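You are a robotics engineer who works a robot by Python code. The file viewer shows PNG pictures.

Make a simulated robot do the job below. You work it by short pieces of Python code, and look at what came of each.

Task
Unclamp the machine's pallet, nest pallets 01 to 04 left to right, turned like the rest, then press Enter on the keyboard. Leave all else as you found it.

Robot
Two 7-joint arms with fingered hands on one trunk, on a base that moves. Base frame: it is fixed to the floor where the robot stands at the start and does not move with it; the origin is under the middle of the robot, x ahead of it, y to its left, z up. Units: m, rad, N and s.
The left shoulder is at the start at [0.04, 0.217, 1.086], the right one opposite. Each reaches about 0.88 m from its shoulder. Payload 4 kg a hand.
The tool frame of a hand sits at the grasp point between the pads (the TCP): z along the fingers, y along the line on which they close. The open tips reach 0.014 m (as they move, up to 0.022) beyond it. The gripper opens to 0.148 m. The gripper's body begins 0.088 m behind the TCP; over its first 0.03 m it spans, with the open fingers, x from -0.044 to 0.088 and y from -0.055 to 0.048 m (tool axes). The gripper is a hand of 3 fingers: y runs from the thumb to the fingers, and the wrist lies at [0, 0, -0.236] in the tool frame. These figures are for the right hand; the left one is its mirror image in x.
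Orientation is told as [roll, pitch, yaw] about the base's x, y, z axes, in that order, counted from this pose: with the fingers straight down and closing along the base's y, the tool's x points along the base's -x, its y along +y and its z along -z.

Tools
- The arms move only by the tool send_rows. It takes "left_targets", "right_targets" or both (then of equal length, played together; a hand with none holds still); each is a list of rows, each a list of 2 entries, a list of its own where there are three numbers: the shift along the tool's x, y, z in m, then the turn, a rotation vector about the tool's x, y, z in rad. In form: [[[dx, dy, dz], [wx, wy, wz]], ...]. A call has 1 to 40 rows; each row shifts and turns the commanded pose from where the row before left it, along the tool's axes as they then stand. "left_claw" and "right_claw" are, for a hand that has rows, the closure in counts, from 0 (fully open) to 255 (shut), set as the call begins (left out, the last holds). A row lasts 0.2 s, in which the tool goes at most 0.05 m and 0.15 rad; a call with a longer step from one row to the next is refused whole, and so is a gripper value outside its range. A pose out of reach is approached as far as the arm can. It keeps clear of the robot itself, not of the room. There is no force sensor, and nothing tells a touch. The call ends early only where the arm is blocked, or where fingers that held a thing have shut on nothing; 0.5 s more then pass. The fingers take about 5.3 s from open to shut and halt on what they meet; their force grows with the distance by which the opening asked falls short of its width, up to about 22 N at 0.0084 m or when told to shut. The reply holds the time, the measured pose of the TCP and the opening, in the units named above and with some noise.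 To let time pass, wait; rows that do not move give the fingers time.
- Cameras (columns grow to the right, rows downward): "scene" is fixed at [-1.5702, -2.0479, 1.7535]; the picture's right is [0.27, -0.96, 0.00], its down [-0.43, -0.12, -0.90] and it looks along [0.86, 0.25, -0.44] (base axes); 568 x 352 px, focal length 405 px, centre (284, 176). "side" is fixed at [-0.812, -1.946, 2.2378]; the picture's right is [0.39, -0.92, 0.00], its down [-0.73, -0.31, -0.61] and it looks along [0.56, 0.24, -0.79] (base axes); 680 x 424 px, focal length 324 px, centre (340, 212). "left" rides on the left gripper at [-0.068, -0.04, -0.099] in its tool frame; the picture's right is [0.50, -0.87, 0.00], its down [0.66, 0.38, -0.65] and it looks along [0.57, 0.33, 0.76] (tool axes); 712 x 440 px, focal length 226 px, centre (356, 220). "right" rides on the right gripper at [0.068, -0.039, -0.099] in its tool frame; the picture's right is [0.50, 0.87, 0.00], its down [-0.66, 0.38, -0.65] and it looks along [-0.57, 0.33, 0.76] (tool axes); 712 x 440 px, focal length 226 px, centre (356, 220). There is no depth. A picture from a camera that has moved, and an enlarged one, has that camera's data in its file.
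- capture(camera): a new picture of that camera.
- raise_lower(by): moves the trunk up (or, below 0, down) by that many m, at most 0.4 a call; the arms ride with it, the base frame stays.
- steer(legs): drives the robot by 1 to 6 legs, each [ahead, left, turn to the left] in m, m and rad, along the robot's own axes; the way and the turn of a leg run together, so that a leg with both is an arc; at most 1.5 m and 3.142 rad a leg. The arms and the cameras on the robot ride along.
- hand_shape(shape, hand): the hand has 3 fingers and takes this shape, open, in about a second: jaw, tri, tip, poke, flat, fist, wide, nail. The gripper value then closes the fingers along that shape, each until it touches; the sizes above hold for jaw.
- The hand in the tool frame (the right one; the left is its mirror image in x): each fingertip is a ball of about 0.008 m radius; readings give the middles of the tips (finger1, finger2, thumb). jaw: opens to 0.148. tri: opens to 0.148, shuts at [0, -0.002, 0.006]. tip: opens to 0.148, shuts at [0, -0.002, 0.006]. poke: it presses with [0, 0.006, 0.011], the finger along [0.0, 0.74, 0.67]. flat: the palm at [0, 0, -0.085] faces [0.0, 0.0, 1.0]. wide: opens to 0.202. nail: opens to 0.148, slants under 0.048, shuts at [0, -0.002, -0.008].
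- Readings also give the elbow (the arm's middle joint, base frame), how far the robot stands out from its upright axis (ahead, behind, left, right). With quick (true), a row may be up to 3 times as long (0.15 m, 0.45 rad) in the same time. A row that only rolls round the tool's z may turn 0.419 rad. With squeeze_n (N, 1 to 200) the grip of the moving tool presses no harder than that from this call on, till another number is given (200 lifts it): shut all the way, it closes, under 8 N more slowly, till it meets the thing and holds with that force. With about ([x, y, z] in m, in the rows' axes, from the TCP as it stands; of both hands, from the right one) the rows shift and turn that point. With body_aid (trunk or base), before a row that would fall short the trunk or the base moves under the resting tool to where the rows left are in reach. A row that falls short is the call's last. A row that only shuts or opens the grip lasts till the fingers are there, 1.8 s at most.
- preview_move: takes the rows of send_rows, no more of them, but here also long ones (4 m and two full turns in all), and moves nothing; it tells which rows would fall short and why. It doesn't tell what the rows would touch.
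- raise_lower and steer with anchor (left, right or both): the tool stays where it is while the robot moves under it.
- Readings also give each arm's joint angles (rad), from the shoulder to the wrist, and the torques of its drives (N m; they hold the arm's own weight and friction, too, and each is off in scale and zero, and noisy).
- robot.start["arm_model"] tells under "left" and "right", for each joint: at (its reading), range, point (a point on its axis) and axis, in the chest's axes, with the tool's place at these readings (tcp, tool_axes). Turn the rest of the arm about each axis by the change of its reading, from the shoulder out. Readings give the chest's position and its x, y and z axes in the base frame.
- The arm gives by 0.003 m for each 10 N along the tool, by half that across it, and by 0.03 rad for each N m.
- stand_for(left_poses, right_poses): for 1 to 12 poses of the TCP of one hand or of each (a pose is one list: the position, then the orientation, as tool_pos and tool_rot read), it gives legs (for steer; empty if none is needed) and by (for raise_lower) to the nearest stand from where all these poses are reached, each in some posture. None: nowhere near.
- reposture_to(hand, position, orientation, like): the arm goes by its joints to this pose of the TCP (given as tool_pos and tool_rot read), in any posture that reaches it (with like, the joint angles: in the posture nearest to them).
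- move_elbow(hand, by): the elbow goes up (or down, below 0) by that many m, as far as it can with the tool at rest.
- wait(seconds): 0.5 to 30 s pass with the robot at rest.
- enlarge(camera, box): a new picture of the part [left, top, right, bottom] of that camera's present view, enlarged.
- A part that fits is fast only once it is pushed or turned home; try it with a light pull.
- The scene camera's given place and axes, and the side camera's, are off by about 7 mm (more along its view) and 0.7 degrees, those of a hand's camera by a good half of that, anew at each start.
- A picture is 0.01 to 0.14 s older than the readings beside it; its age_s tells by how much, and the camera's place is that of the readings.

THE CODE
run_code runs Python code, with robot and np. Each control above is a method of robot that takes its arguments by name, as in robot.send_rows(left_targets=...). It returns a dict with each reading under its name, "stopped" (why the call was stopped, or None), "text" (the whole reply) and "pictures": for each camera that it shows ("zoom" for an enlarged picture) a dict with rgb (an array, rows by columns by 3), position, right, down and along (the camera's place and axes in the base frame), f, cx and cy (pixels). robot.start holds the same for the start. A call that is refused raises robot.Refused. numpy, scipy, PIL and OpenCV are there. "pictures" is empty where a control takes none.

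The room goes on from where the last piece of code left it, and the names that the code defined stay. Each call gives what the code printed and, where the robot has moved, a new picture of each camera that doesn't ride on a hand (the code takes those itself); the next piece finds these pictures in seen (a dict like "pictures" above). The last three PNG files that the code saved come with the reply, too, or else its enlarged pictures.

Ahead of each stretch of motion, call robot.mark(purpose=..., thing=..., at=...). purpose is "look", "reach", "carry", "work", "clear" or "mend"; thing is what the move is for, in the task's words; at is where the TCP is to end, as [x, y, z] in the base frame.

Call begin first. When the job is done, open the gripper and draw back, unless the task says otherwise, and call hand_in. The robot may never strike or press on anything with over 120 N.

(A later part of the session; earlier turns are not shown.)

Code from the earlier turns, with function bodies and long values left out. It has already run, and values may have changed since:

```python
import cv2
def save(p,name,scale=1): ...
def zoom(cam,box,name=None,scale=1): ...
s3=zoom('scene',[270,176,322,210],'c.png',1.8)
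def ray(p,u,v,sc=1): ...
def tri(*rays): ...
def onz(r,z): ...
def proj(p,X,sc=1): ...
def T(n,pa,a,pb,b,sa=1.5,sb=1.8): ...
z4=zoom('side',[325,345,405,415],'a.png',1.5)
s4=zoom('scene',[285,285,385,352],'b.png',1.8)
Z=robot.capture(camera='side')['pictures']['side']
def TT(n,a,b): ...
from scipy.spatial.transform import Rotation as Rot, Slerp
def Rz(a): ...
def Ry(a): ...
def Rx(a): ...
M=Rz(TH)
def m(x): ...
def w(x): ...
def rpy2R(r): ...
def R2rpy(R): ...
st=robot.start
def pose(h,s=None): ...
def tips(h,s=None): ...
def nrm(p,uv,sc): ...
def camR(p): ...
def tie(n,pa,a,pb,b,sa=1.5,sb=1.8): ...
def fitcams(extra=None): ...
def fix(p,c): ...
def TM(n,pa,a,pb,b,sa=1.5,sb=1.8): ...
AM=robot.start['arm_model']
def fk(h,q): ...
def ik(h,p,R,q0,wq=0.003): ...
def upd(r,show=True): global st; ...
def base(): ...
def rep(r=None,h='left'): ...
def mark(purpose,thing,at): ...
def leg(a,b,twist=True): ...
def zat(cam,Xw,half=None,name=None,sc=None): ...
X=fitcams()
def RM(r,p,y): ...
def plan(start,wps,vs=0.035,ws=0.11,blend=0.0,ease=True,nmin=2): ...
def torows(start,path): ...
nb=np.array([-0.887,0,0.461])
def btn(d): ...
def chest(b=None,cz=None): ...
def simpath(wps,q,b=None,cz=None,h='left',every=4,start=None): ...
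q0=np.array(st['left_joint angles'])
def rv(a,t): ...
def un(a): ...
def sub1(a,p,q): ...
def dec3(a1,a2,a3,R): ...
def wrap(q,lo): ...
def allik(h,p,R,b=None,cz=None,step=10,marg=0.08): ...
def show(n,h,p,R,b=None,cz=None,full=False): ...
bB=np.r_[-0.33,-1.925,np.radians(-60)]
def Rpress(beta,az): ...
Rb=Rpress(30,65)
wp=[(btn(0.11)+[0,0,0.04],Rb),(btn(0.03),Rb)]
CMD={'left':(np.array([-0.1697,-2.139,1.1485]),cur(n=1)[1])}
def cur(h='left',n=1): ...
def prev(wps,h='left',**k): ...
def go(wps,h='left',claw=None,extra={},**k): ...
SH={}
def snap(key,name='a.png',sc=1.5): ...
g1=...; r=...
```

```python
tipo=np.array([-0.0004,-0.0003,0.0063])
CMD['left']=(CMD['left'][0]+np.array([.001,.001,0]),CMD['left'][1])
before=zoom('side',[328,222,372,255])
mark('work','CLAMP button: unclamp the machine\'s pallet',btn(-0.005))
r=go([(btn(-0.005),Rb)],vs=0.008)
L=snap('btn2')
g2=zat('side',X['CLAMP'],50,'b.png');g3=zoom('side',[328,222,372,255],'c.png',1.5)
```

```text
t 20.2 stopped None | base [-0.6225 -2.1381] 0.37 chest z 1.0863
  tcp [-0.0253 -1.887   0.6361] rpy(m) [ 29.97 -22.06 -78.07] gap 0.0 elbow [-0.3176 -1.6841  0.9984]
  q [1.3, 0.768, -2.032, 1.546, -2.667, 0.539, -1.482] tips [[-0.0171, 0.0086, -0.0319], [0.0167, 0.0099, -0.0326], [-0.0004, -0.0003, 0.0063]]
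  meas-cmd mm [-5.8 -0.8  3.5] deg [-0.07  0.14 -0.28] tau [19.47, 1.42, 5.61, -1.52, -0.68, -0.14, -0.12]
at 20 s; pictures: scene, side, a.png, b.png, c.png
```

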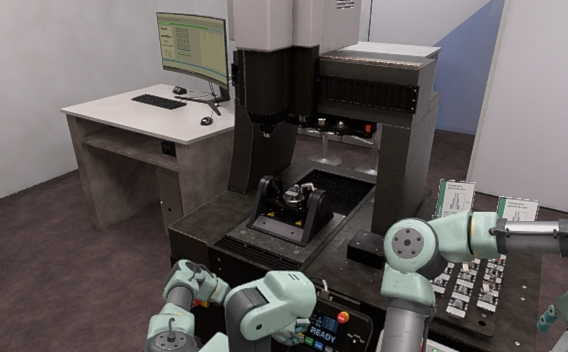

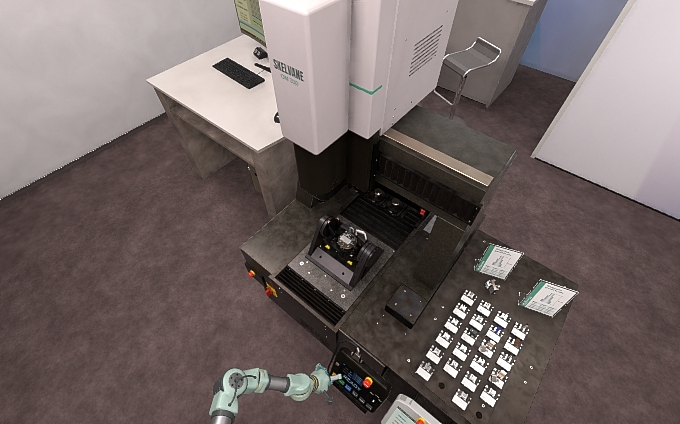

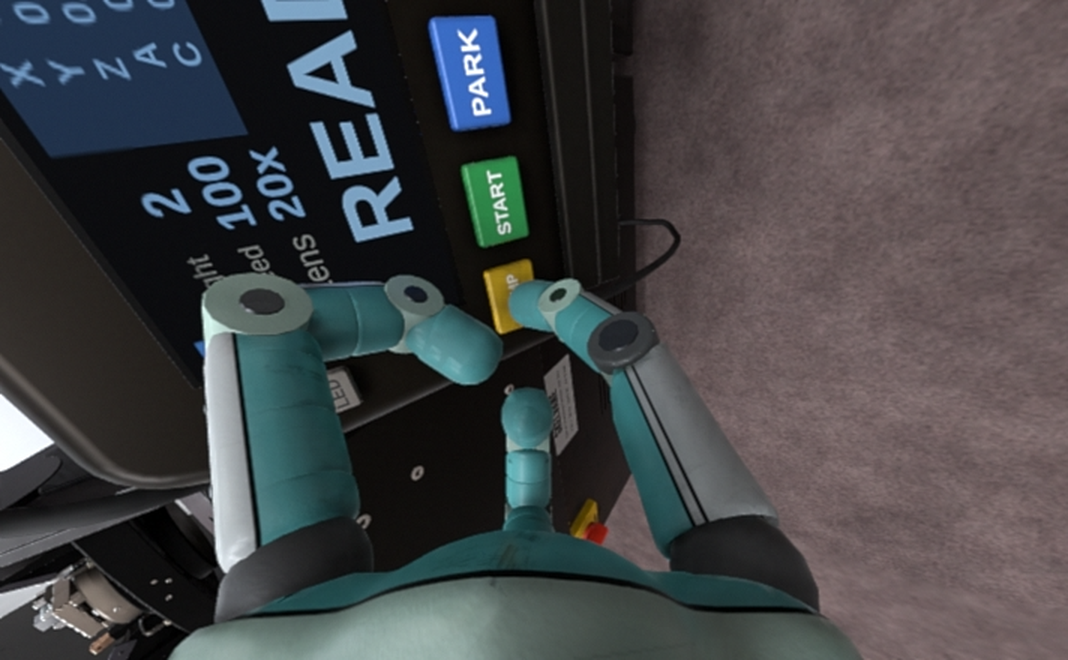

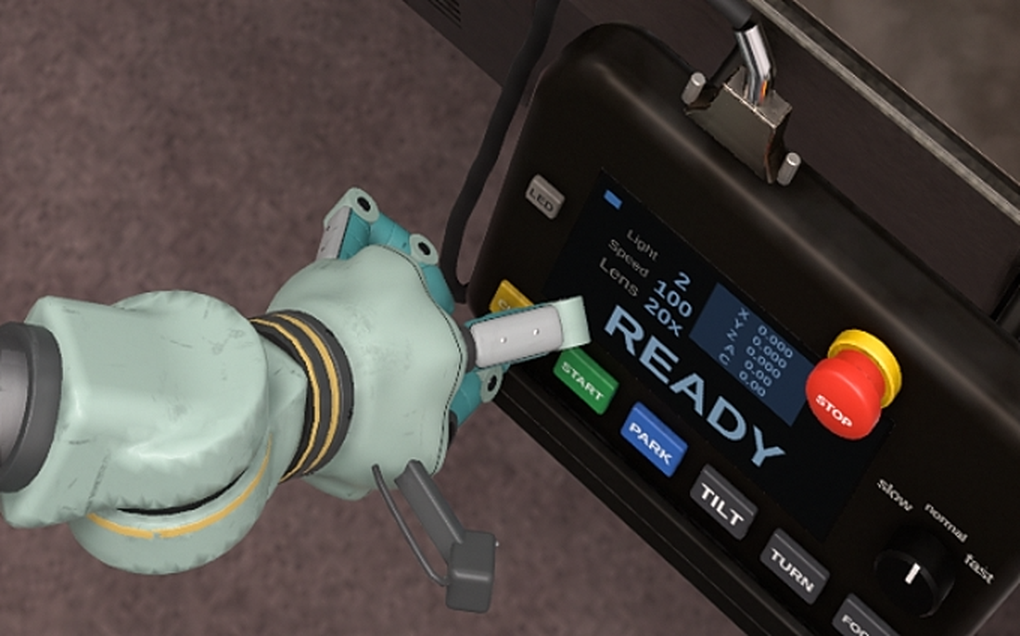

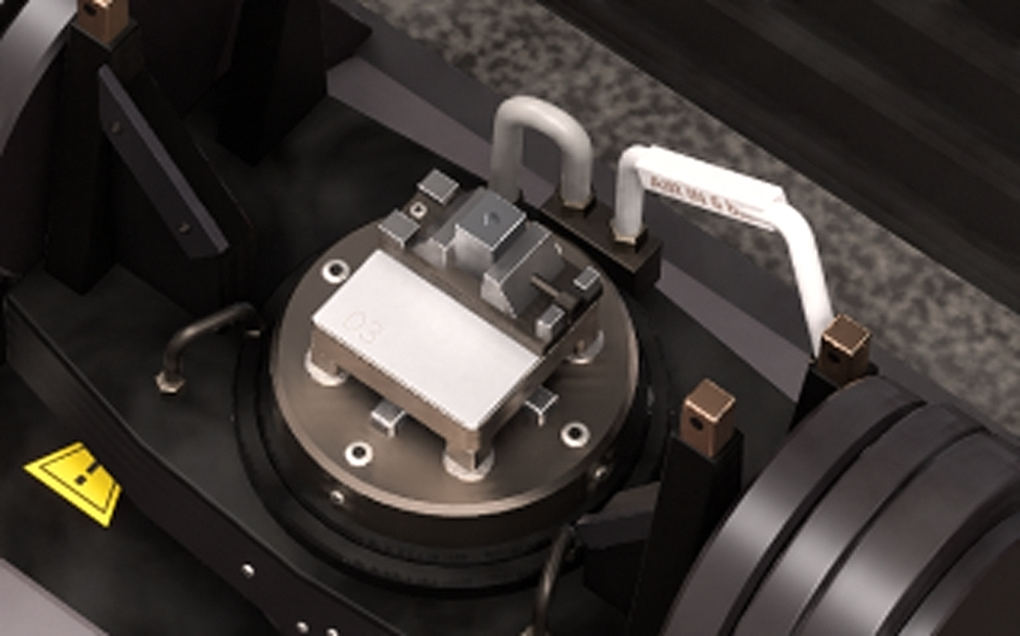

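```python
k1=zat('side',X['CLAMP'],12)
k1s=zat('scene',X['CLAMP'],18)
mark('clear','CLAMP button',btn(0.09)+[0,0,0.02])
r=go([(btn(0.03),Rb),(btn(0.09)+[0,0,0.02],Rb)],vs=0.03,blend=1)
k2=zat('side',X['CLAMP'],12);k2s=zat('scene',X['CLAMP'],18)
save(np.vstack([np.hstack([k1['rgb'],k2['rgb']]),cv2.resize(np.hstack([k1s['rgb'],k2s['rgb']]),(1360,421))]),'a.png')
g2=zat('side',X['PARK']+[0.03,0,0.04],50,'b.png');g3=zoom('side',[328,222,372,255])
print(np.abs(g3['rgb'].astype(int)-before['rgb']).max())
save(np.hstack([before['rgb'],g3['rgb']]),'c.png')
```

```text
t 21.9 stopped None | base [-0.6223 -2.1381] 0.37 chest z 1.0856
  tcp [-0.1054 -1.8873  0.6981] rpy(m) [ 30.08 -22.12 -77.89] gap 0.0 elbow [-0.3647 -1.6277  1.0284]
  q [1.368, 0.983, -2.004, 2.004, -2.871, 0.84, -1.464] tips [[-0.0171, 0.0086, -0.0319], [0.0167, 0.0099, -0.0326], [0.0004, 0.0008, 0.0061]]
  meas-cmd mm [-1.7 -1.1  1.7] deg [-0.11  0.02 -0.06] tau [15.22, 2.35, 4.68, 1.85, -0.25, -0.15, -0.11]
17
at 22 s; pictures: scene, side, a.png, b.png, c.png
```

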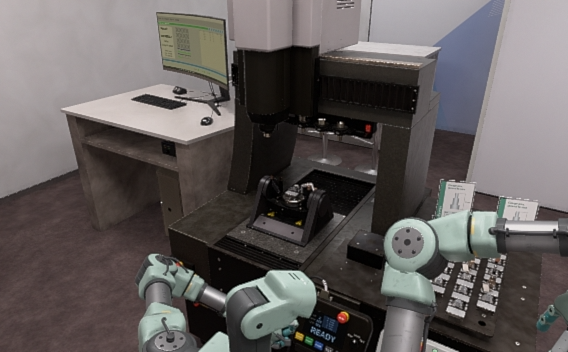

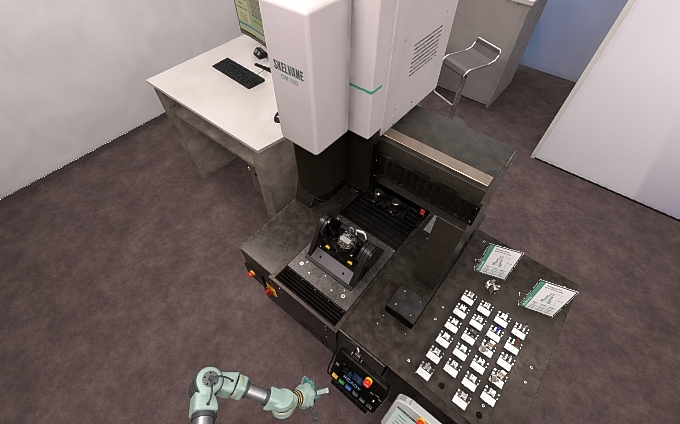

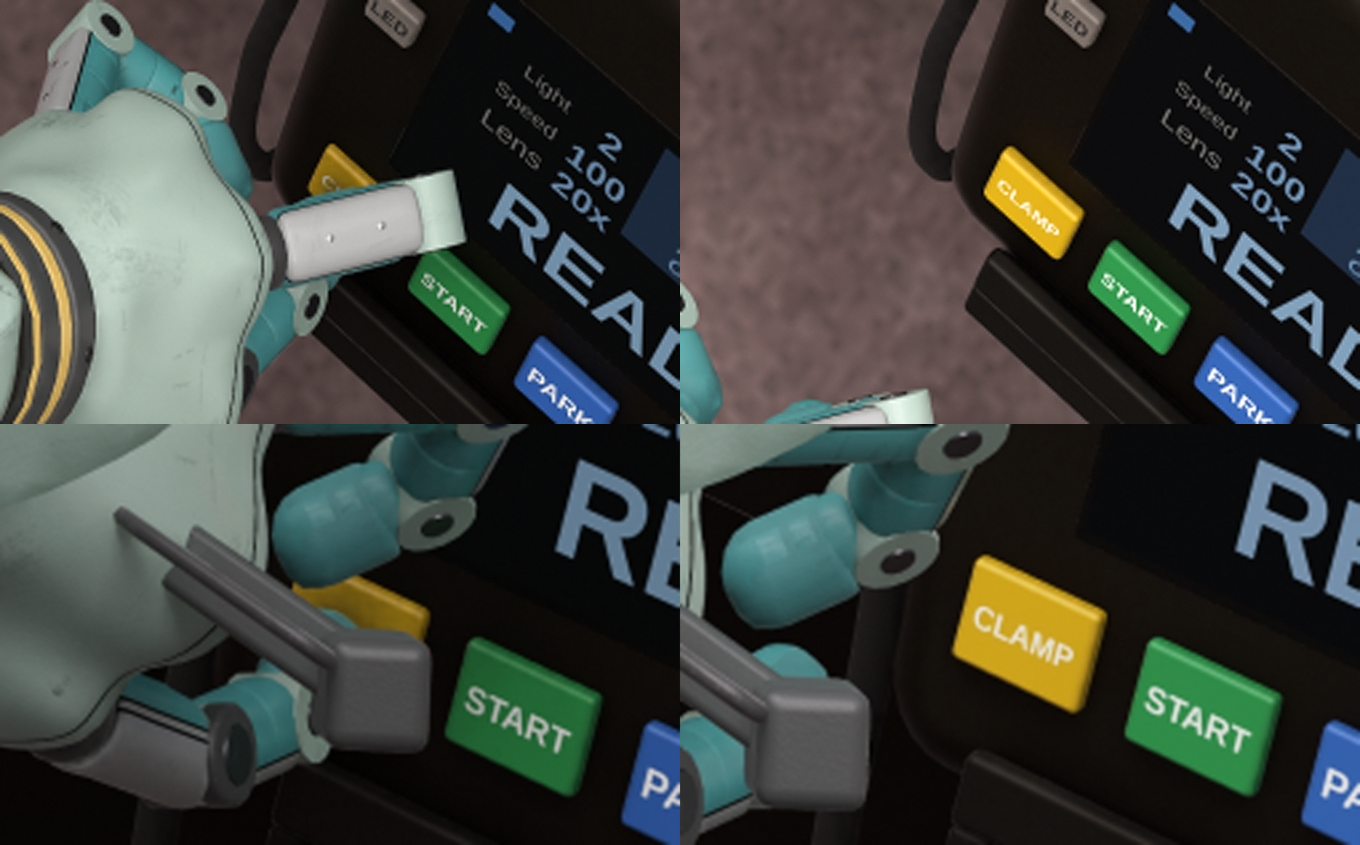

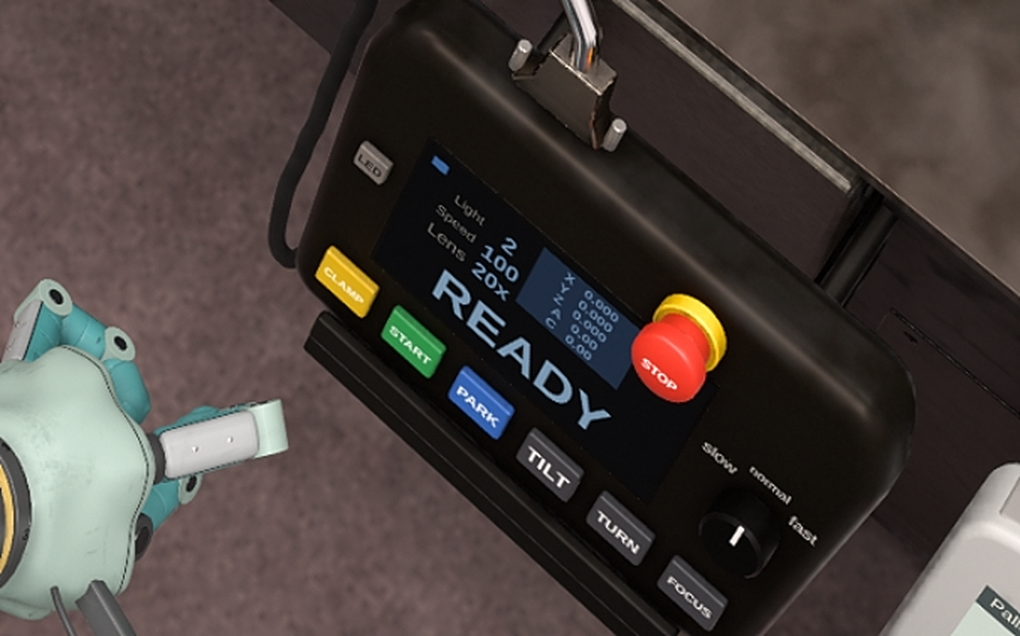

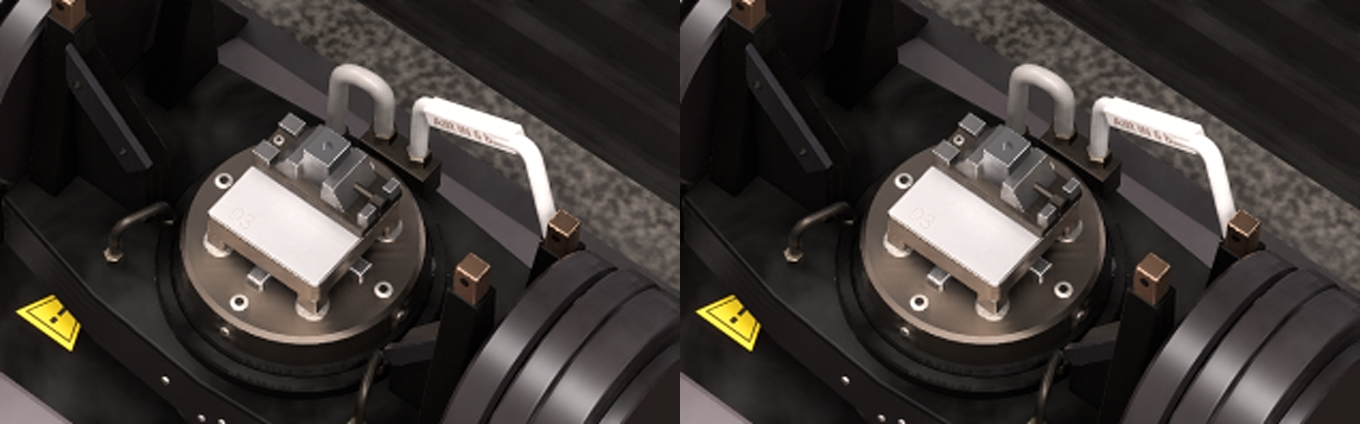

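```python
def col(p,c,Xw):
    q=proj(fix(p,c),Xw).round().astype(int);return p['rgb'][q[1]-1:q[1]+2,q[0]-1:q[0]+2].reshape(-1,3).mean(0)
upv=w([0.461,0,0.887]);rt=w([0,-1,0])
for n,p,c in (('z4',z4,'side'),('now',g2,'side'),('s4',s4,'scene'),('pre',g1,'scene'),('now',k2s,'scene')):
    print(n,[col(p,c,X[k]+upv*0.007+rt*0.007) for k in ('CLAMP','START')])
mon=zoom('scene',[152,10,232,90],'a.png',2.2)
a=zoom('side',[380,385,450,424],'b.png',1.5)
save(np.hstack([cv2.resize(z4['rgb'][60:300,100:400],None,fx=2.2,fy=2.2),cv2.resize(zoom('side',[325,345,405,415])['rgb'][60:300,100:400],None,fx=2.2,fy=2.2)]),'c.png')
```

```text
z4 [array([226.6667, 177.5556,  26.2222]), array([ 51.8889, 151.5556,  77.1111])]
now [array([217.6667, 171.    ,  22.2222]), array([ 47.2222, 145.7778,  72.4444])]
s4 [array([231.7778, 222.7778, 108.5556]), array([ 75.1111, 199.    , 110.8889])]
pre [array([168.3333, 133.    ,  18.7778]), array([ 37.8889, 118.2222,  59.5556])]
now [array([205.6667, 164.4444,  26.8889]), array([ 47.6667, 140.7778,  72.3333])]
at 22 s; pictures: a.png, b.png, c.png
```

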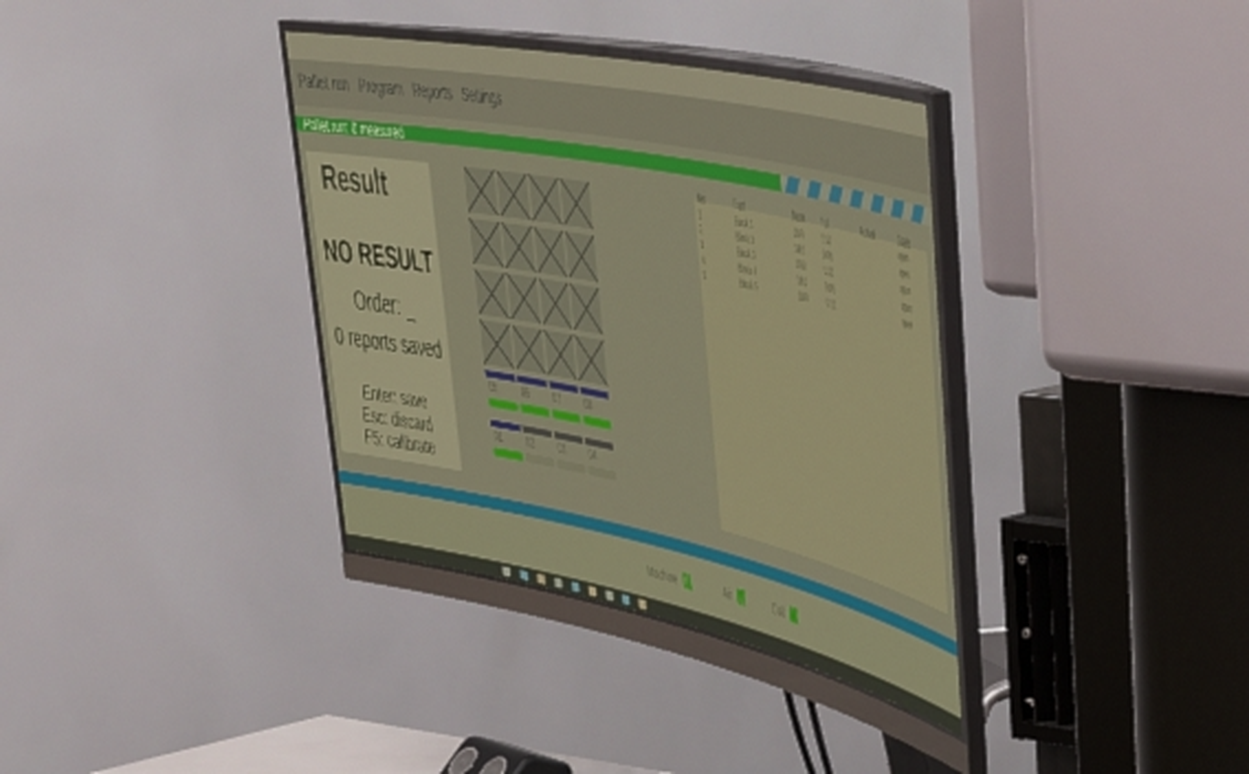

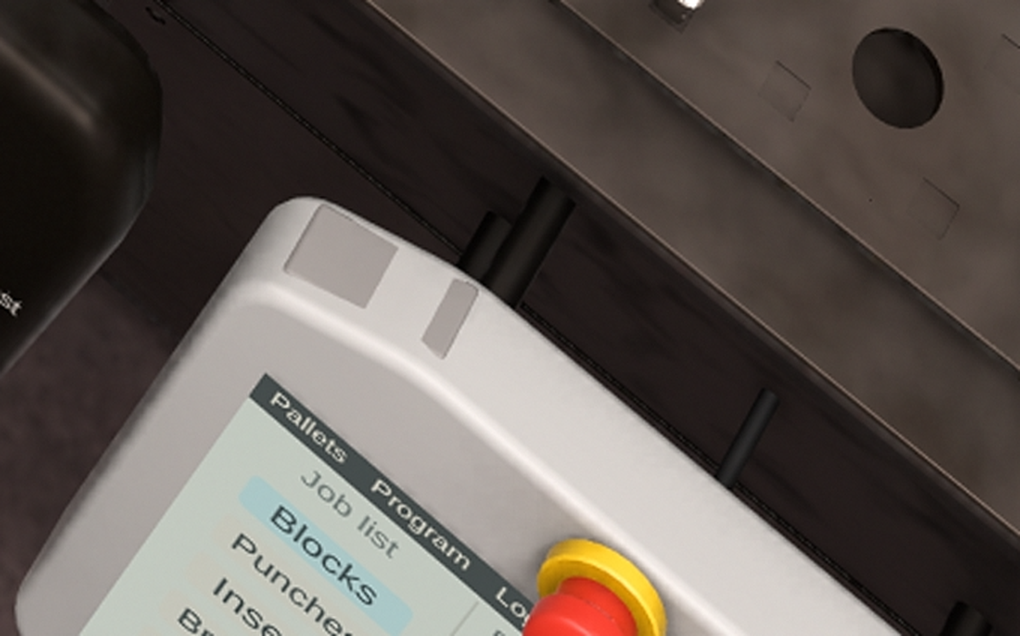

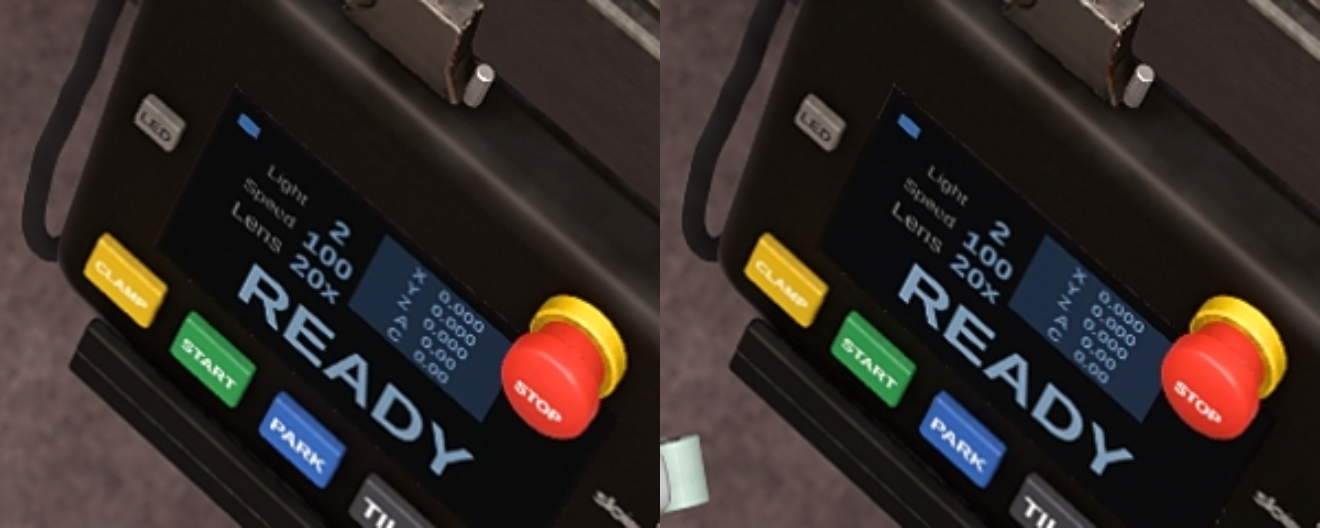

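```python
n3=zoom('scene',[270,176,322,210])
def dif(a,b,k=6): return np.clip(128+k*cv2.GaussianBlur(a['rgb'].astype(float)-b['rgb'],(0,0),1),0,255)
save(np.vstack([np.hstack([s3['rgb'],n3['rgb']]),np.hstack([dif(n3,s3),cv2.resize(dif(g3,before,15),(568,352))])]),'a.png',1.2)
Z2=robot.capture(camera='side')['pictures']['side']
save(dif(Z2,Z),'b.png',1.8)
save(np.hstack([k1['rgb'][120:270,280:420],k2['rgb'][120:270,280:420]]),'c.png',5)
```

```text
at 22 s; pictures: a.png, b.png, c.png
```

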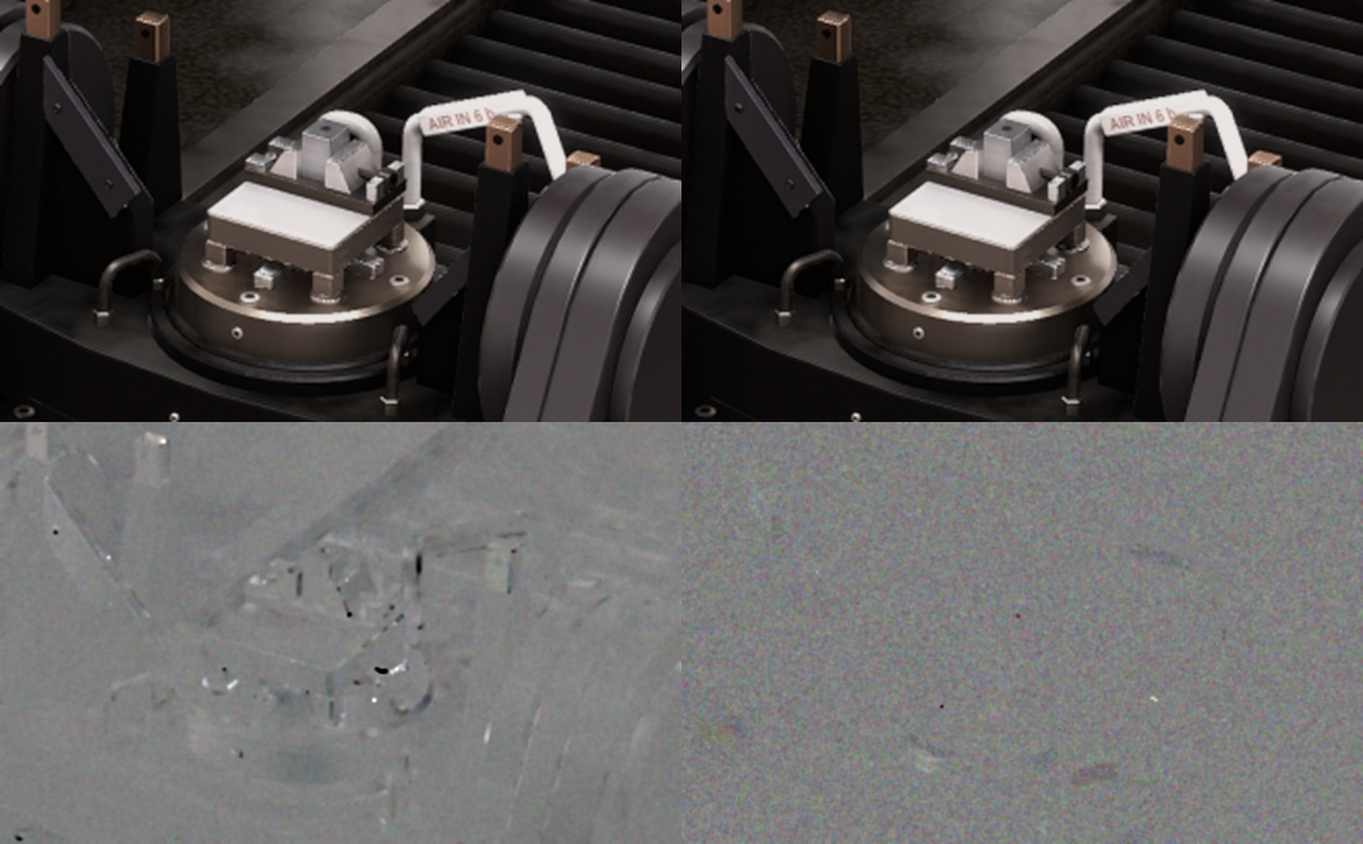

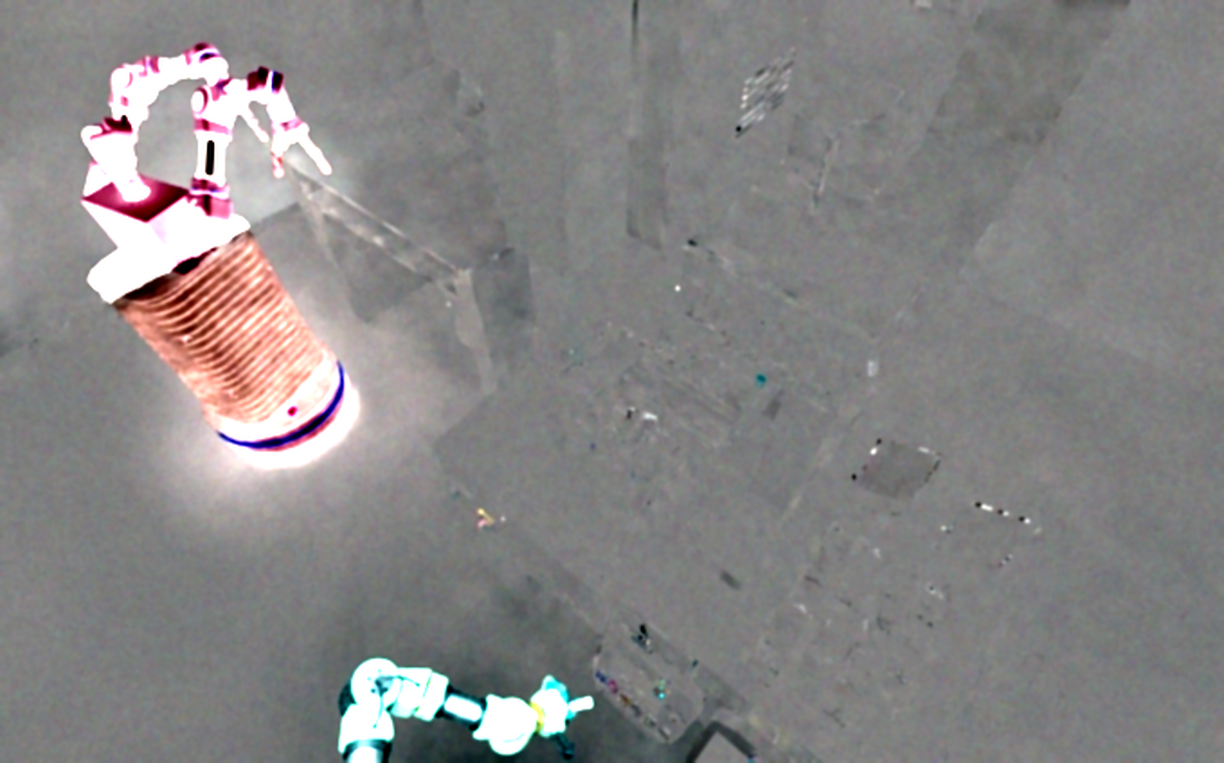

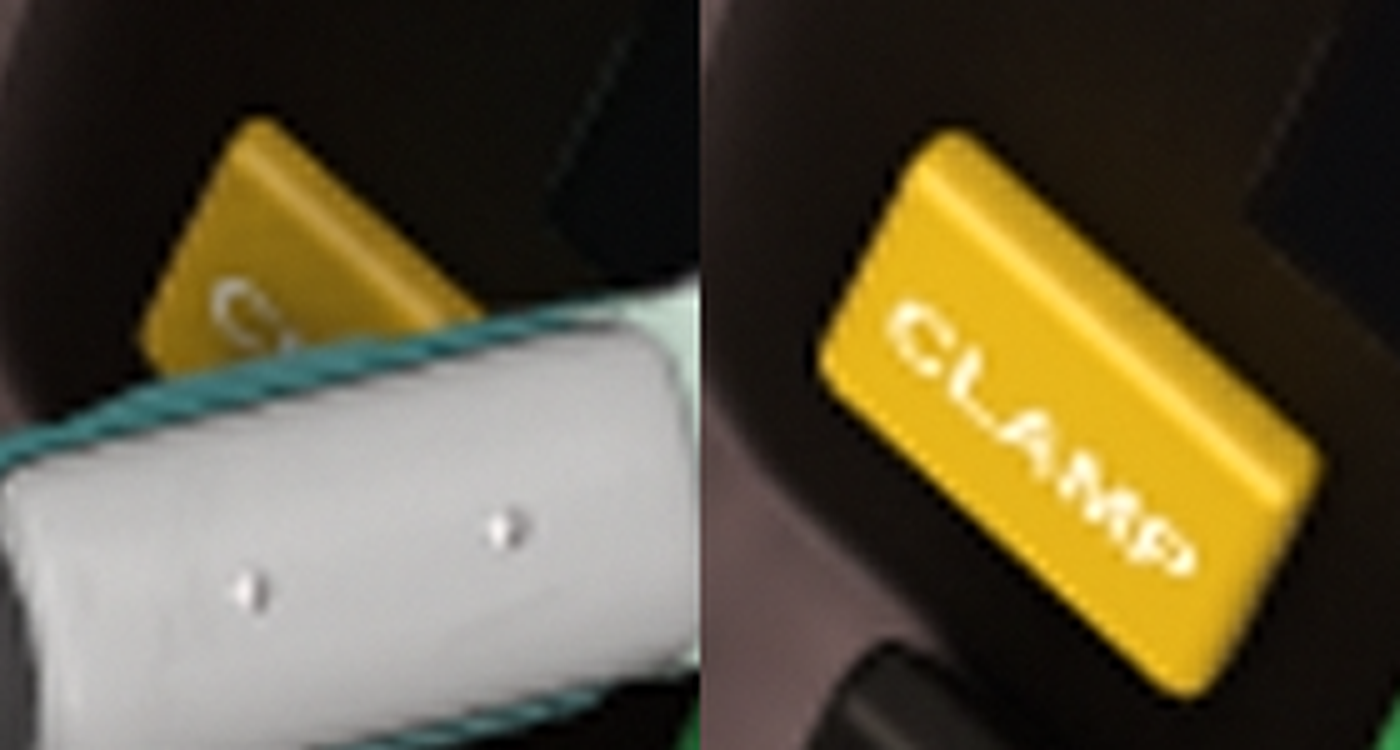

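```python
AX={h:[un(t) for t in AM[h]['axis']] for h in AM};PT={h:np.array(AM[h]['point']) for h in AM}
def fkJ(h,q):
    a=AM[h];R=np.eye(3);t=np.zeros(3);pts=[];axs=[]
    for i in range(7):
        p=PT[h][i];pts.append(R@p+t);axs.append(R@AX[h][i])
        Ri=rv(AX[h][i],q[i]-a['at'][i]);t=t+R@(p-Ri@p);R=R@Ri
    P=R@np.array(a['tcp'])+t;pts=np.array(pts);axs=np.array(axs)
    return P,R@np.array(a['tool_axes']).T,pts,np.vstack([np.cross(axs,P-pts).T,0.3*axs.T])
LO,HI=np.array(AM['left']['range']).T
def sim(wps,q,b,cz,h='left',verb=False):
    c,Rc=chest(b,cz);q=np.array(q,float);p,R,_,_=fkJ(h,q);s=(c+Rc@p,Rc@Rot.from_matrix(R).as_matrix());mg=9;sing=9;em=0;ez=9;trav=0
    for wp in wps:
        for p,R in plan(s,[wp],vs=0.04,ws=0.12,ease=False):
            p=Rc.T@(p-c);R=Rc.T@R;qo=q
            for it in range(4):
                P,Q,pts,J=fkJ(h,q);E=R@Q.T;e=np.r_[p-P,0.15*np.array([E[2,1]-E[1,2],E[0,2]-E[2,0],E[1,0]-E[0,1]])]
                N=np.eye(7)-np.linalg.pinv(J)@J
                push=np.clip(LO+.35-q,0,1)-np.clip(q-HI+.35,0,1)
                q=np.clip(q+J.T@np.linalg.solve(J@J.T+1e-4*np.eye(6),e)+0.3*N@push,LO,HI)
            em=max(em,np.linalg.norm(e));mg=min(mg,np.minimum(q-LO,HI-q).min());sing=min(sing,abs(q[5]));el=c+Rc@pts[3];ez=min(ez,el[2]);trav+=np.abs(q-qo).max()
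        s=(np.array(wp[0]),wp[1])
        if verb: print(np.round(wp[0],3),q.round(2),'el',el.round(2),round(np.linalg.norm(e),4))
    return q,dict(err=round(em,4),mg=round(mg,2),sing=round(sing,2),ez=round(ez,2),trav=round(trav,1))
qh=np.array(robot.start['left_joint angles'])
import time,itertools
t0=time.time()
Rp=RM(-25,0,41);Rq=RM(65,0,0)
seq=[([0.70,-2.25,0.95],Rp),([0.745,-2.225,0.80],Rp),([0.70,-2.22,0.94],Rp),([0.214,-2.20,0.94],Rq),([0.214,-2.20,0.82],Rq)]
out=[]
for hd in (0,20,40,55):
  for su in (0.4,0.5,0.6,0.7):
    for cz in (1.0,1.1,1.2):
        a=np.radians(hd);off=Rz(a)@[0.04,0.217,0];b=np.r_[su-off[0],-2.875,a]
        q,i=sim(seq,qh,b,cz)
        if i['err']<0.003: print(hd,su,cz,{k:float(v) for k,v in i.items()},q.round(2))
print(time.time()-t0)
```

```text
40 0.6 1.2 {'err': 0.0001, 'mg': 0.05, 'sing': 0.01, 'ez': 1.07, 'trav': 5.4} [ 1.99  2.45 -2.36  1.32 -2.23 -0.16 -2.66]
55 0.5 1.1 {'err': 0.0001, 'mg': 0.17, 'sing': 0.54, 'ez': 0.94, 'trav': 4.4} [ 2.25  2.31 -2.25  1.79 -2.69  0.54 -2.69]
3.0749905109405518
at 22 s; pictures: none, as the robot has not moved
```

```python
def free(b):
    def dr(r): return np.hypot(max(r[0]-b[0],0,b[0]-r[1]),max(r[2]-b[1],0,b[1]-r[3]))
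    return min(dr((0.125,1.07,-2.575,-1.1)),dr((-0.07,0.125,-2.55,-1.85)))
t0=time.time()
seqP=[([0.214,-2.22,0.96],Rq),([0.214,-2.20,0.82],Rq)]
res=[]
for hd in (20,45,70,90,110):
  for bu in (0.1,0.3,0.5,0.65,0.8):
    for bv in (-2.88,-3.0,-3.1):
      for cz in (0.9,1.0,1.1):
        b=np.r_[bu,bv,np.radians(hd)];sh=np.r_[bu,bv,cz]+Rz(b[2])@[0.04,0.217,0]
        if not 0.38<np.linalg.norm(sh-[0.214,-2.42,0.92])<0.61: continue
        q,i=sim(seqP,qh,b,cz)
        if i['err']<0.003: res.append((min(i['mg'],i['sing']),hd,bu,bv,cz,{k:float(v) for k,v in i.items()},q.round(2)))
for r_ in sorted(res,key=lambda t:-t[0])[:40]: print(*r_)
print(time.time()-t0)
seqK=[([0.70,-2.25,0.95],Rp),([0.745,-2.225,0.80],Rp),([0.70,-2.22,0.94],Rp)]
for hd in (0,20,45,60,70):
  for bu in (0.5,0.65,0.8):
    for cz in (1.0,1.1):
        q,i=sim(seqK,qh,np.r_[bu,-2.875,np.radians(hd)],cz)
        if i['err']<0.003: print(hd,bu,cz,{k:float(v) for k,v in i.items()},q.round(2))
```

```text
0.34 70 0.5 -3.1 0.9 {'err': 0.0, 'mg': 0.34, 'sing': 0.61, 'ez': 0.95, 'trav': 2.2} [ 1.83  0.95 -2.    1.09 -2.38  0.61 -2.29]
0.34 90 0.65 -2.88 0.9 {'err': 0.0, 'mg': 0.34, 'sing': 0.66, 'ez': 0.95, 'trav': 2.0} [ 1.92  1.15 -1.99  1.68 -2.53  0.66 -2.26]
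0.29 90 0.65 -3.0 1.0 {'err': 0.0, 'mg': 0.33, 'sing': 0.29, 'ez': 0.99, 'trav': 2.3} [ 1.56  0.8  -1.87  1.01 -2.26  0.29 -2.37]
0.28 70 0.3 -3.1 0.9 {'err': 0.0, 'mg': 0.28, 'sing': 0.87, 'ez': 0.97, 'trav': 2.0} [ 1.82  0.59 -2.07  1.08 -2.59  0.87 -1.97]
0.28 90 0.5 -3.0 0.9 {'err': 0.0, 'mg': 0.28, 'sing': 0.74, 'ez': 0.95, 'trav': 2.0} [ 1.78  0.66 -1.91  1.3  -2.58  0.74 -2.12]
0.28 110 0.65 -2.88 1.0 {'err': 0.0, 'mg': 0.28, 'sing': 0.44, 'ez': 0.98, 'trav': 2.2} [ 1.53  0.6  -1.78  1.28 -2.59  0.44 -2.2 ]
0.26 70 0.1 -3.0 0.9 {'err': 0.0, 'mg': 0.26, 'sing': 1.21, 'ez': 1.01, 'trav': 1.7} [ 1.93  0.19 -2.24  1.22 -2.61  1.21 -1.69]
0.22 90 0.1 -2.88 0.9 {'err': 0.0, 'mg': 0.22, 'sing': 1.35, 'ez': 1.03, 'trav': 1.4} [ 1.98 -0.18 -2.12  1.36 -2.64  1.35 -1.62]
0.22 90 0.3 -3.0 0.9 {'err': 0.0, 'mg': 0.22, 'sing': 0.96, 'ez': 0.99, 'trav': 1.8} [ 1.85  0.23 -2.07  1.23 -2.65  0.96 -1.83]
0.2 110 0.65 -2.88 0.9 {'err': 0.0, 'mg': 0.2, 'sing': 0.54, 'ez': 0.94, 'trav': 2.2} [ 1.72  0.61 -1.79  1.31 -2.28  0.54 -2.47]
0.19 70 0.5 -3.1 1.0 {'err': 0.0, 'mg': 0.19, 'sing': 0.48, 'ez': 1.0, 'trav': 2.2} [ 1.61  0.94 -1.98  1.05 -2.67  0.48 -1.92]
0.17 70 0.1 -2.88 0.9 {'err': 0.0, 'mg': 0.17, 'sing': 1.51, 'ez': 1.07, 'trav': 1.4} [ 2.12  0.16 -2.33  1.73 -2.7   1.51 -1.43]
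0.16 70 0.65 -3.0 1.0 {'err': 0.0, 'mg': 0.16, 'sing': 0.35, 'ez': 1.01, 'trav': 2.7} [ 1.79  1.37 -2.13  1.36 -2.7   0.35 -1.96]
0.15 45 0.1 -3.1 0.9 {'err': 0.0, 'mg': 0.15, 'sing': 1.19, 'ez': 0.99, 'trav': 1.8} [ 1.97  0.78 -2.3   1.25 -2.71  1.19 -1.8 ]
0.15 110 0.5 -2.88 0.9 {'err': 0.0, 'mg': 0.15, 'sing': 0.85, 'ez': 0.97, 'trav': 1.9} [ 1.79  0.41 -1.87  1.54 -2.71  0.85 -1.99]
0.14 110 0.3 -2.88 0.9 {'err': 0.0, 'mg': 0.14, 'sing': 1.05, 'ez': 1.02, 'trav': 1.6} [ 1.95 -0.06 -2.05  1.47 -2.72  1.05 -1.65]
0.13 70 0.1 -3.0 1.0 {'err': 0.0, 'mg': 0.13, 'sing': 1.17, 'ez': 1.05, 'trav': 1.5} [ 1.78  0.14 -2.34  1.18 -2.73  1.17 -1.48]
0.12 70 0.5 -3.0 0.9 {'err': 0.0, 'mg': 0.12, 'sing': 0.87, 'ez': 0.96, 'trav': 2.0} [ 2.08  1.19 -2.21  1.65 -2.74  0.87 -2.02]
0.12 90 0.1 -2.88 1.0 {'err': 0.0, 'mg': 0.12, 'sing': 1.3, 'ez': 1.08, 'trav': 1.3} [ 1.85 -0.26 -2.29  1.33 -2.74  1.3  -1.39]
0.12 90 0.65 -3.0 1.1 {'err': 0.0, 'mg': 0.29, 'sing': 0.12, 'ez': 1.02, 'trav': 2.5} [ 1.32  0.71 -1.77  0.81 -2.57  0.12 -2.05]
0.11 70 0.3 -3.1 1.0 {'err': 0.0, 'mg': 0.11, 'sing': 0.76, 'ez': 1.02, 'trav': 1.9} [ 1.7   0.54 -2.22  1.04 -2.75  0.76 -1.62]
0.09 70 0.65 -2.88 1.0 {'err': 0.0, 'mg': 0.09, 'sing': 0.72, 'ez': 0.93, 'trav': 2.7} [ 2.41  1.82 -2.47  1.86 -2.76  0.72 -2.42]
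0.08 110 0.65 -2.88 1.1 {'err': 0.0, 'mg': 0.08, 'sing': 0.34, 'ez': 1.0, 'trav': 2.3} [ 1.26  0.54 -1.59  1.13 -2.78  0.34 -2.18]
0.06 70 0.65 -3.0 0.9 {'err': 0.0, 'mg': 0.06, 'sing': 0.56, 'ez': 0.94, 'trav': 2.3} [ 2.16  1.39 -2.24  1.39 -2.26  0.56 -2.54]
0.05 90 0.3 -3.0 1.0 {'err': 0.0, 'mg': 0.05, 'sing': 0.87, 'ez': 1.05, 'trav': 1.8} [ 1.75  0.16 -2.26  1.19 -2.81  0.87 -1.49]
0.04 70 0.1 -3.0 1.1 {'err': 0.0, 'mg': 0.04, 'sing': 1.1, 'ez': 1.08, 'trav': 1.5} [ 1.58  0.08 -2.41  1.02 -2.82  1.1  -1.33]
0.04 70 0.3 -3.0 0.9 {'err': 0.0, 'mg': 0.04, 'sing': 1.16, 'ez': 1.02, 'trav': 1.7} [ 2.04  0.7  -2.28  1.64 -2.83  1.16 -1.69]
0.03 45 0.1 -3.1 1.0 {'err': 0.0, 'mg': 0.03, 'sing': 1.12, 'ez': 1.04, 'trav': 1.7} [ 1.79  0.75 -2.34  1.22 -2.83  1.12 -1.55]
0.02 70 0.1 -2.88 1.0 {'err': 0.0, 'mg': 0.02, 'sing': 1.51, 'ez': 1.11, 'trav': 1.4} [ 1.95  0.09 -2.45  1.7  -2.84  1.51 -1.23]
0.02 90 0.3 -2.88 0.9 {'err': 0.0, 'mg': 0.02, 'sing': 1.25, 'ez': 1.06, 'trav': 1.5} [ 2.08  0.3  -2.25  1.82 -2.85  1.25 -1.49]
0.01 45 0.3 -3.1 0.9 {'err': 0.0, 'mg': 0.01, 'sing': 1.13, 'ez': 0.95, 'trav': 2.0} [ 2.16  1.31 -2.28  1.54 -2.85  1.13 -2.04]
0.01 90 0.5 -3.0 1.0 {'err': 0.0, 'mg': 0.01, 'sing': 0.66, 'ez': 1.0, 'trav': 2.0} [ 1.61  0.64 -1.93  1.27 -2.85  0.66 -1.84]
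0.0 90 0.1 -2.88 1.1 {'err': 0.0011, 'mg': 0.0, 'sing': 1.27, 'ez': 1.1, 'trav': 1.4} [ 1.63 -0.32 -2.41  1.18 -2.86  1.27 -1.29]
0.0 90 0.65 -3.0 0.9 {'err': 0.0014, 'mg': 0.0, 'sing': 0.42, 'ez': 0.95, 'trav': 2.4} [ 1.79  0.8  -1.97  1.05 -1.95  0.42 -2.67]
4.6051530838012695
0 0.5 1.1 {'err': 0.0, 'mg': 0.28, 'sing': 1.97, 'ez': 0.99, 'trav': 3.7} [ 1.99  1.98 -1.54  1.45 -2.25  2.38 -2.17]
0 0.65 1.1 {'err': 0.0, 'mg': 0.09, 'sing': 2.04, 'ez': 0.99, 'trav': 3.9} [ 1.7   2.28 -1.37  1.48 -2.13  2.39 -2.45]
20 0.5 1.0 {'err': 0.0, 'mg': 0.59, 'sing': 1.69, 'ez': 1.02, 'trav': 2.8} [ 2.28  1.37 -1.94  1.24 -1.93  2.27 -2.05]
20 0.5 1.1 {'err': 0.0, 'mg': 0.59, 'sing': 1.39, 'ez': 1.1, 'trav': 2.7} [ 2.01  1.46 -1.89  1.35 -1.75  1.92 -1.92]
20 0.65 1.1 {'err': 0.0, 'mg': 0.23, 'sing': 1.66, 'ez': 1.05, 'trav': 3.6} [ 2.04  1.8  -1.71  1.5  -2.11  2.32 -2.25]
20 0.8 1.1 {'err': 0.0, 'mg': 0.21, 'sing': 2.04, 'ez': 1.01, 'trav': 4.1} [ 1.67  2.05 -1.41  1.42 -2.16  2.45 -2.68]
45 0.5 1.0 {'err': 0.0, 'mg': 0.65, 'sing': 1.83, 'ez': 1.02, 'trav': 1.7} [ 1.92  0.62 -1.85  0.7  -1.64  2.15 -2.26]
45 0.5 1.1 {'err': 0.0, 'mg': 0.62, 'sing': 1.67, 'ez': 1.06, 'trav': 1.9} [ 1.73  0.71 -1.75  0.88 -1.6   1.89 -2.09]
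45 0.65 1.0 {'err': 0.0, 'mg': 0.66, 'sing': 1.77, 'ez': 1.03, 'trav': 2.2} [ 2.07  1.03 -1.9   1.11 -1.71  2.18 -2.26]
45 0.65 1.1 {'err': 0.0, 'mg': 0.66, 'sing': 1.55, 'ez': 1.08, 'trav': 2.1} [ 1.84  1.1  -1.83  1.23 -1.63  1.91 -2.13]
45 0.8 1.0 {'err': 0.0, 'mg': 0.34, 'sing': 1.88, 'ez': 1.03, 'trav': 3.2} [ 2.33  1.3  -2.09  1.18 -1.99  2.47 -2.62]
45 0.8 1.1 {'err': 0.0, 'mg': 0.56, 'sing': 1.57, 'ez': 1.1, 'trav': 3.1} [ 2.05  1.39 -1.99  1.29 -1.8   2.12 -2.44]
60 0.65 1.0 {'err': 0.0, 'mg': 0.5, 'sing': 1.88, 'ez': 1.02, 'trav': 1.9} [ 1.93  0.55 -1.9   0.7  -1.64  2.24 -2.5 ]
60 0.65 1.1 {'err': 0.0, 'mg': 0.64, 'sing': 1.72, 'ez': 1.07, 'trav': 1.8} [ 1.75  0.64 -1.79  0.88 -1.6   1.97 -2.32]
60 0.8 1.0 {'err': 0.0, 'mg': 0.32, 'sing': 1.9, 'ez': 1.03, 'trav': 2.4} [ 2.05  0.86 -2.02  0.9  -1.71  2.32 -2.68]
60 0.8 1.1 {'err': 0.0, 'mg': 0.5, 'sing': 1.7, 'ez': 1.08, 'trav': 2.3} [ 1.84  0.95 -1.91  1.04 -1.64  2.04 -2.51]
70 0.8 1.0 {'err': 0.0001, 'mg': 0.04, 'sing': 1.98, 'ez': 1.03, 'trav': 2.4} [ 1.94  0.5  -2.08  0.52 -1.68  2.45 -2.96]
70 0.8 1.1 {'err': 0.0, 'mg': 0.33, 'sing': 1.82, 'ez': 1.07, 'trav': 2.1} [ 1.77  0.62 -1.91  0.75 -1.62  2.12 -2.68]
at 22 s; pictures: none, as the robot has not moved
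```

```python
Rr=robot.capture(camera='right')['pictures']['right']
im=np.ascontiguousarray(cv2.resize(Rr['rgb'],None,fx=1.8,fy=1.8,interpolation=cv2.INTER_CUBIC))
for uv in [(-0.07,-2.55,0.58),(0.125,-2.575,0.748),(-0.42,-2.8,0),(0.08,-2.88,0)]:
    q=proj(Rr,w(uv),1.8);print(uv,q);cv2.circle(im,tuple(int(t) for t in q),6,(255,0,0),2)
save(im,'a.png')
Rg=RM(0,0,30)
seq=[([0.214,-2.18,0.98],Rg),([0.214,-2.18,0.81],Rg),([0.214,-2.18,0.90],Rg),([0.214,-2.42,0.90],Rg),([0.214,-2.42,0.81],Rg)]
for b in ((0.08,-2.88,40),(0.08,-2.88,50),(0.2,-2.88,60),(0.3,-2.87,65),(-0.36,-2.5,0)):
    for cz in (1.0,1.085):
        q,i=sim(seq,qh,np.r_[b[:2],np.radians(b[2])],cz,verb=(cz>1.05));print(b,cz,{k:float(v) for k,v in i.items()})
```

```text
(-0.07, -2.55, 0.58) [573.8876 248.5245]
(0.125, -2.575, 0.748) [502.3085 374.6147]
(-0.42, -2.8, 0) [567.7719 -45.6801]
(0.08, -2.88, 0) [470.2692 158.1232]
(0.08, -2.88, 40) 1.0 {'err': 0.0, 'mg': 0.35, 'sing': 1.74, 'ez': 1.07, 'trav': 3.2}
[ 0.214 -2.18   0.98 ] [ 2.07  0.86 -2.08  1.13 -1.88  1.96 -2.19] el [-0.02 -2.34  1.2 ] 0.0
[ 0.214 -2.18   0.81 ] [ 1.71  0.92 -1.98  1.22 -1.85  1.58 -1.95] el [-0.02 -2.32  1.11] 0.0
[ 0.214 -2.18   0.9  ] [ 1.91  0.91 -2.02  1.21 -1.87  1.78 -2.05] el [-0.02 -2.33  1.15] 0.0
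[ 0.214 -2.42   0.9  ] [ 1.95  0.98 -1.88  2.16 -1.94  1.76 -1.15] el [-0.05 -2.33  1.16] 0.0
[ 0.214 -2.42   0.81 ] [ 1.74  0.97 -1.94  2.16 -2.09  1.58 -1.04] el [-0.04 -2.32  1.11] 0.0
(0.08, -2.88, 40) 1.085 {'err': 0.0, 'mg': 0.34, 'sing': 1.58, 'ez': 1.11, 'trav': 3.0}
(0.08, -2.88, 50) 1.0 {'err': 0.0, 'mg': 0.39, 'sing': 1.7, 'ez': 1.06, 'trav': 3.4}
[ 0.214 -2.18   0.98 ] [ 1.95  0.55 -2.02  0.86 -1.81  1.96 -2.32] el [ 0.01 -2.37  1.19] 0.0
[ 0.214 -2.18   0.81 ] [ 1.65  0.62 -1.93  0.97 -1.82  1.61 -2.08] el [-0.   -2.35  1.1 ] 0.0
[ 0.214 -2.18   0.9  ] [ 1.82  0.61 -1.97  0.97 -1.82  1.79 -2.17] el [-0.   -2.35  1.15] 0.0
[ 0.214 -2.42   0.9  ] [ 1.88  0.74 -1.83  2.01 -1.91  1.73 -1.22] el [-0.06 -2.35  1.17] 0.0
[ 0.214 -2.42   0.81 ] [ 1.7   0.73 -1.89  2.02 -2.05  1.58 -1.12] el [-0.05 -2.34  1.11] 0.0
(0.08, -2.88, 50) 1.085 {'err': 0.0, 'mg': 0.49, 'sing': 1.58, 'ez': 1.1, 'trav': 3.0}
(0.2, -2.88, 60) 1.0 {'err': 0.0, 'mg': 0.33, 'sing': 1.71, 'ez': 1.07, 'trav': 3.5}
[ 0.214 -2.18   0.98 ] [ 1.97  0.58 -2.02  0.96 -1.81  1.94 -2.42] el [ 0.03 -2.39  1.2 ] 0.0
[ 0.214 -2.18   0.81 ] [ 1.66  0.64 -1.93  1.06 -1.83  1.6  -2.19] el [ 0.02 -2.37  1.1 ] 0.0
[ 0.214 -2.18   0.9  ] [ 1.83  0.63 -1.97  1.05 -1.82  1.77 -2.28] el [ 0.02 -2.38  1.15] 0.0
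[ 0.214 -2.42   0.9  ] [ 1.91  0.84 -1.84  2.14 -1.92  1.73 -1.37] el [-0.06 -2.39  1.17] 0.0
[ 0.214 -2.42   0.81 ] [ 1.72  0.84 -1.91  2.15 -2.08  1.58 -1.26] el [-0.05 -2.38  1.12] 0.0
(0.2, -2.88, 60) 1.085 {'err': 0.0, 'mg': 0.36, 'sing': 1.58, 'ez': 1.1, 'trav': 3.1}
(0.3, -2.87, 65) 1.0 {'err': 0.0, 'mg': 0.25, 'sing': 1.73, 'ez': 1.07, 'trav': 3.5}
[ 0.214 -2.18   0.98 ] [ 2.01  0.69 -2.03  1.08 -1.82  1.93 -2.49] el [ 0.05 -2.4   1.2 ] 0.0
[ 0.214 -2.18   0.81 ] [ 1.69  0.74 -1.95  1.17 -1.84  1.58 -2.26] el [ 0.04 -2.39  1.11] 0.0
[ 0.214 -2.18   0.9  ] [ 1.86  0.74 -1.99  1.17 -1.83  1.76 -2.36] el [ 0.03 -2.39  1.16] 0.0
[ 0.214 -2.42   0.9  ] [ 1.98  1.02 -1.9   2.26 -1.94  1.76 -1.53] el [-0.06 -2.43  1.16] 0.0
[ 0.214 -2.42   0.81 ] [ 1.76  1.01 -1.97  2.26 -2.11  1.58 -1.41] el [-0.06 -2.42  1.12] 0.0
(0.3, -2.87, 65) 1.085 {'err': 0.0, 'mg': 0.24, 'sing': 1.58, 'ez': 1.11, 'trav': 3.2}
(-0.36, -2.5, 0) 1.0 {'err': 0.0, 'mg': 0.56, 'sing': 1.78, 'ez': 1.06, 'trav': 1.8}
[ 0.214 -2.18   0.98 ] [ 1.99  0.69 -1.93  1.25 -1.88  1.95 -1.18] el [-0.04 -2.07  1.2 ] 0.0
[ 0.214 -2.18   0.81 ] [ 1.66  0.74 -1.87  1.33 -1.93  1.62 -0.96] el [-0.03 -2.06  1.1 ] 0.0
[ 0.214 -2.18   0.9  ] [ 1.84  0.73 -1.89  1.33 -1.9   1.79 -1.05] el [-0.04 -2.06  1.15] 0.0
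[ 0.214 -2.42   0.9  ] [ 1.77  0.29 -1.78  1.28 -1.9   1.79 -0.64] el [ 0.03 -2.21  1.15] 0.0
[ 0.214 -2.42   0.81 ] [ 1.61  0.29 -1.79  1.29 -1.97  1.65 -0.56] el [ 0.04 -2.21  1.09] 0.0
(-0.36, -2.5, 0) 1.085 {'err': 0.0, 'mg': 0.62, 'sing': 1.62, 'ez': 1.09, 'trav': 1.8}
at 22 s; pictures: a.png
```

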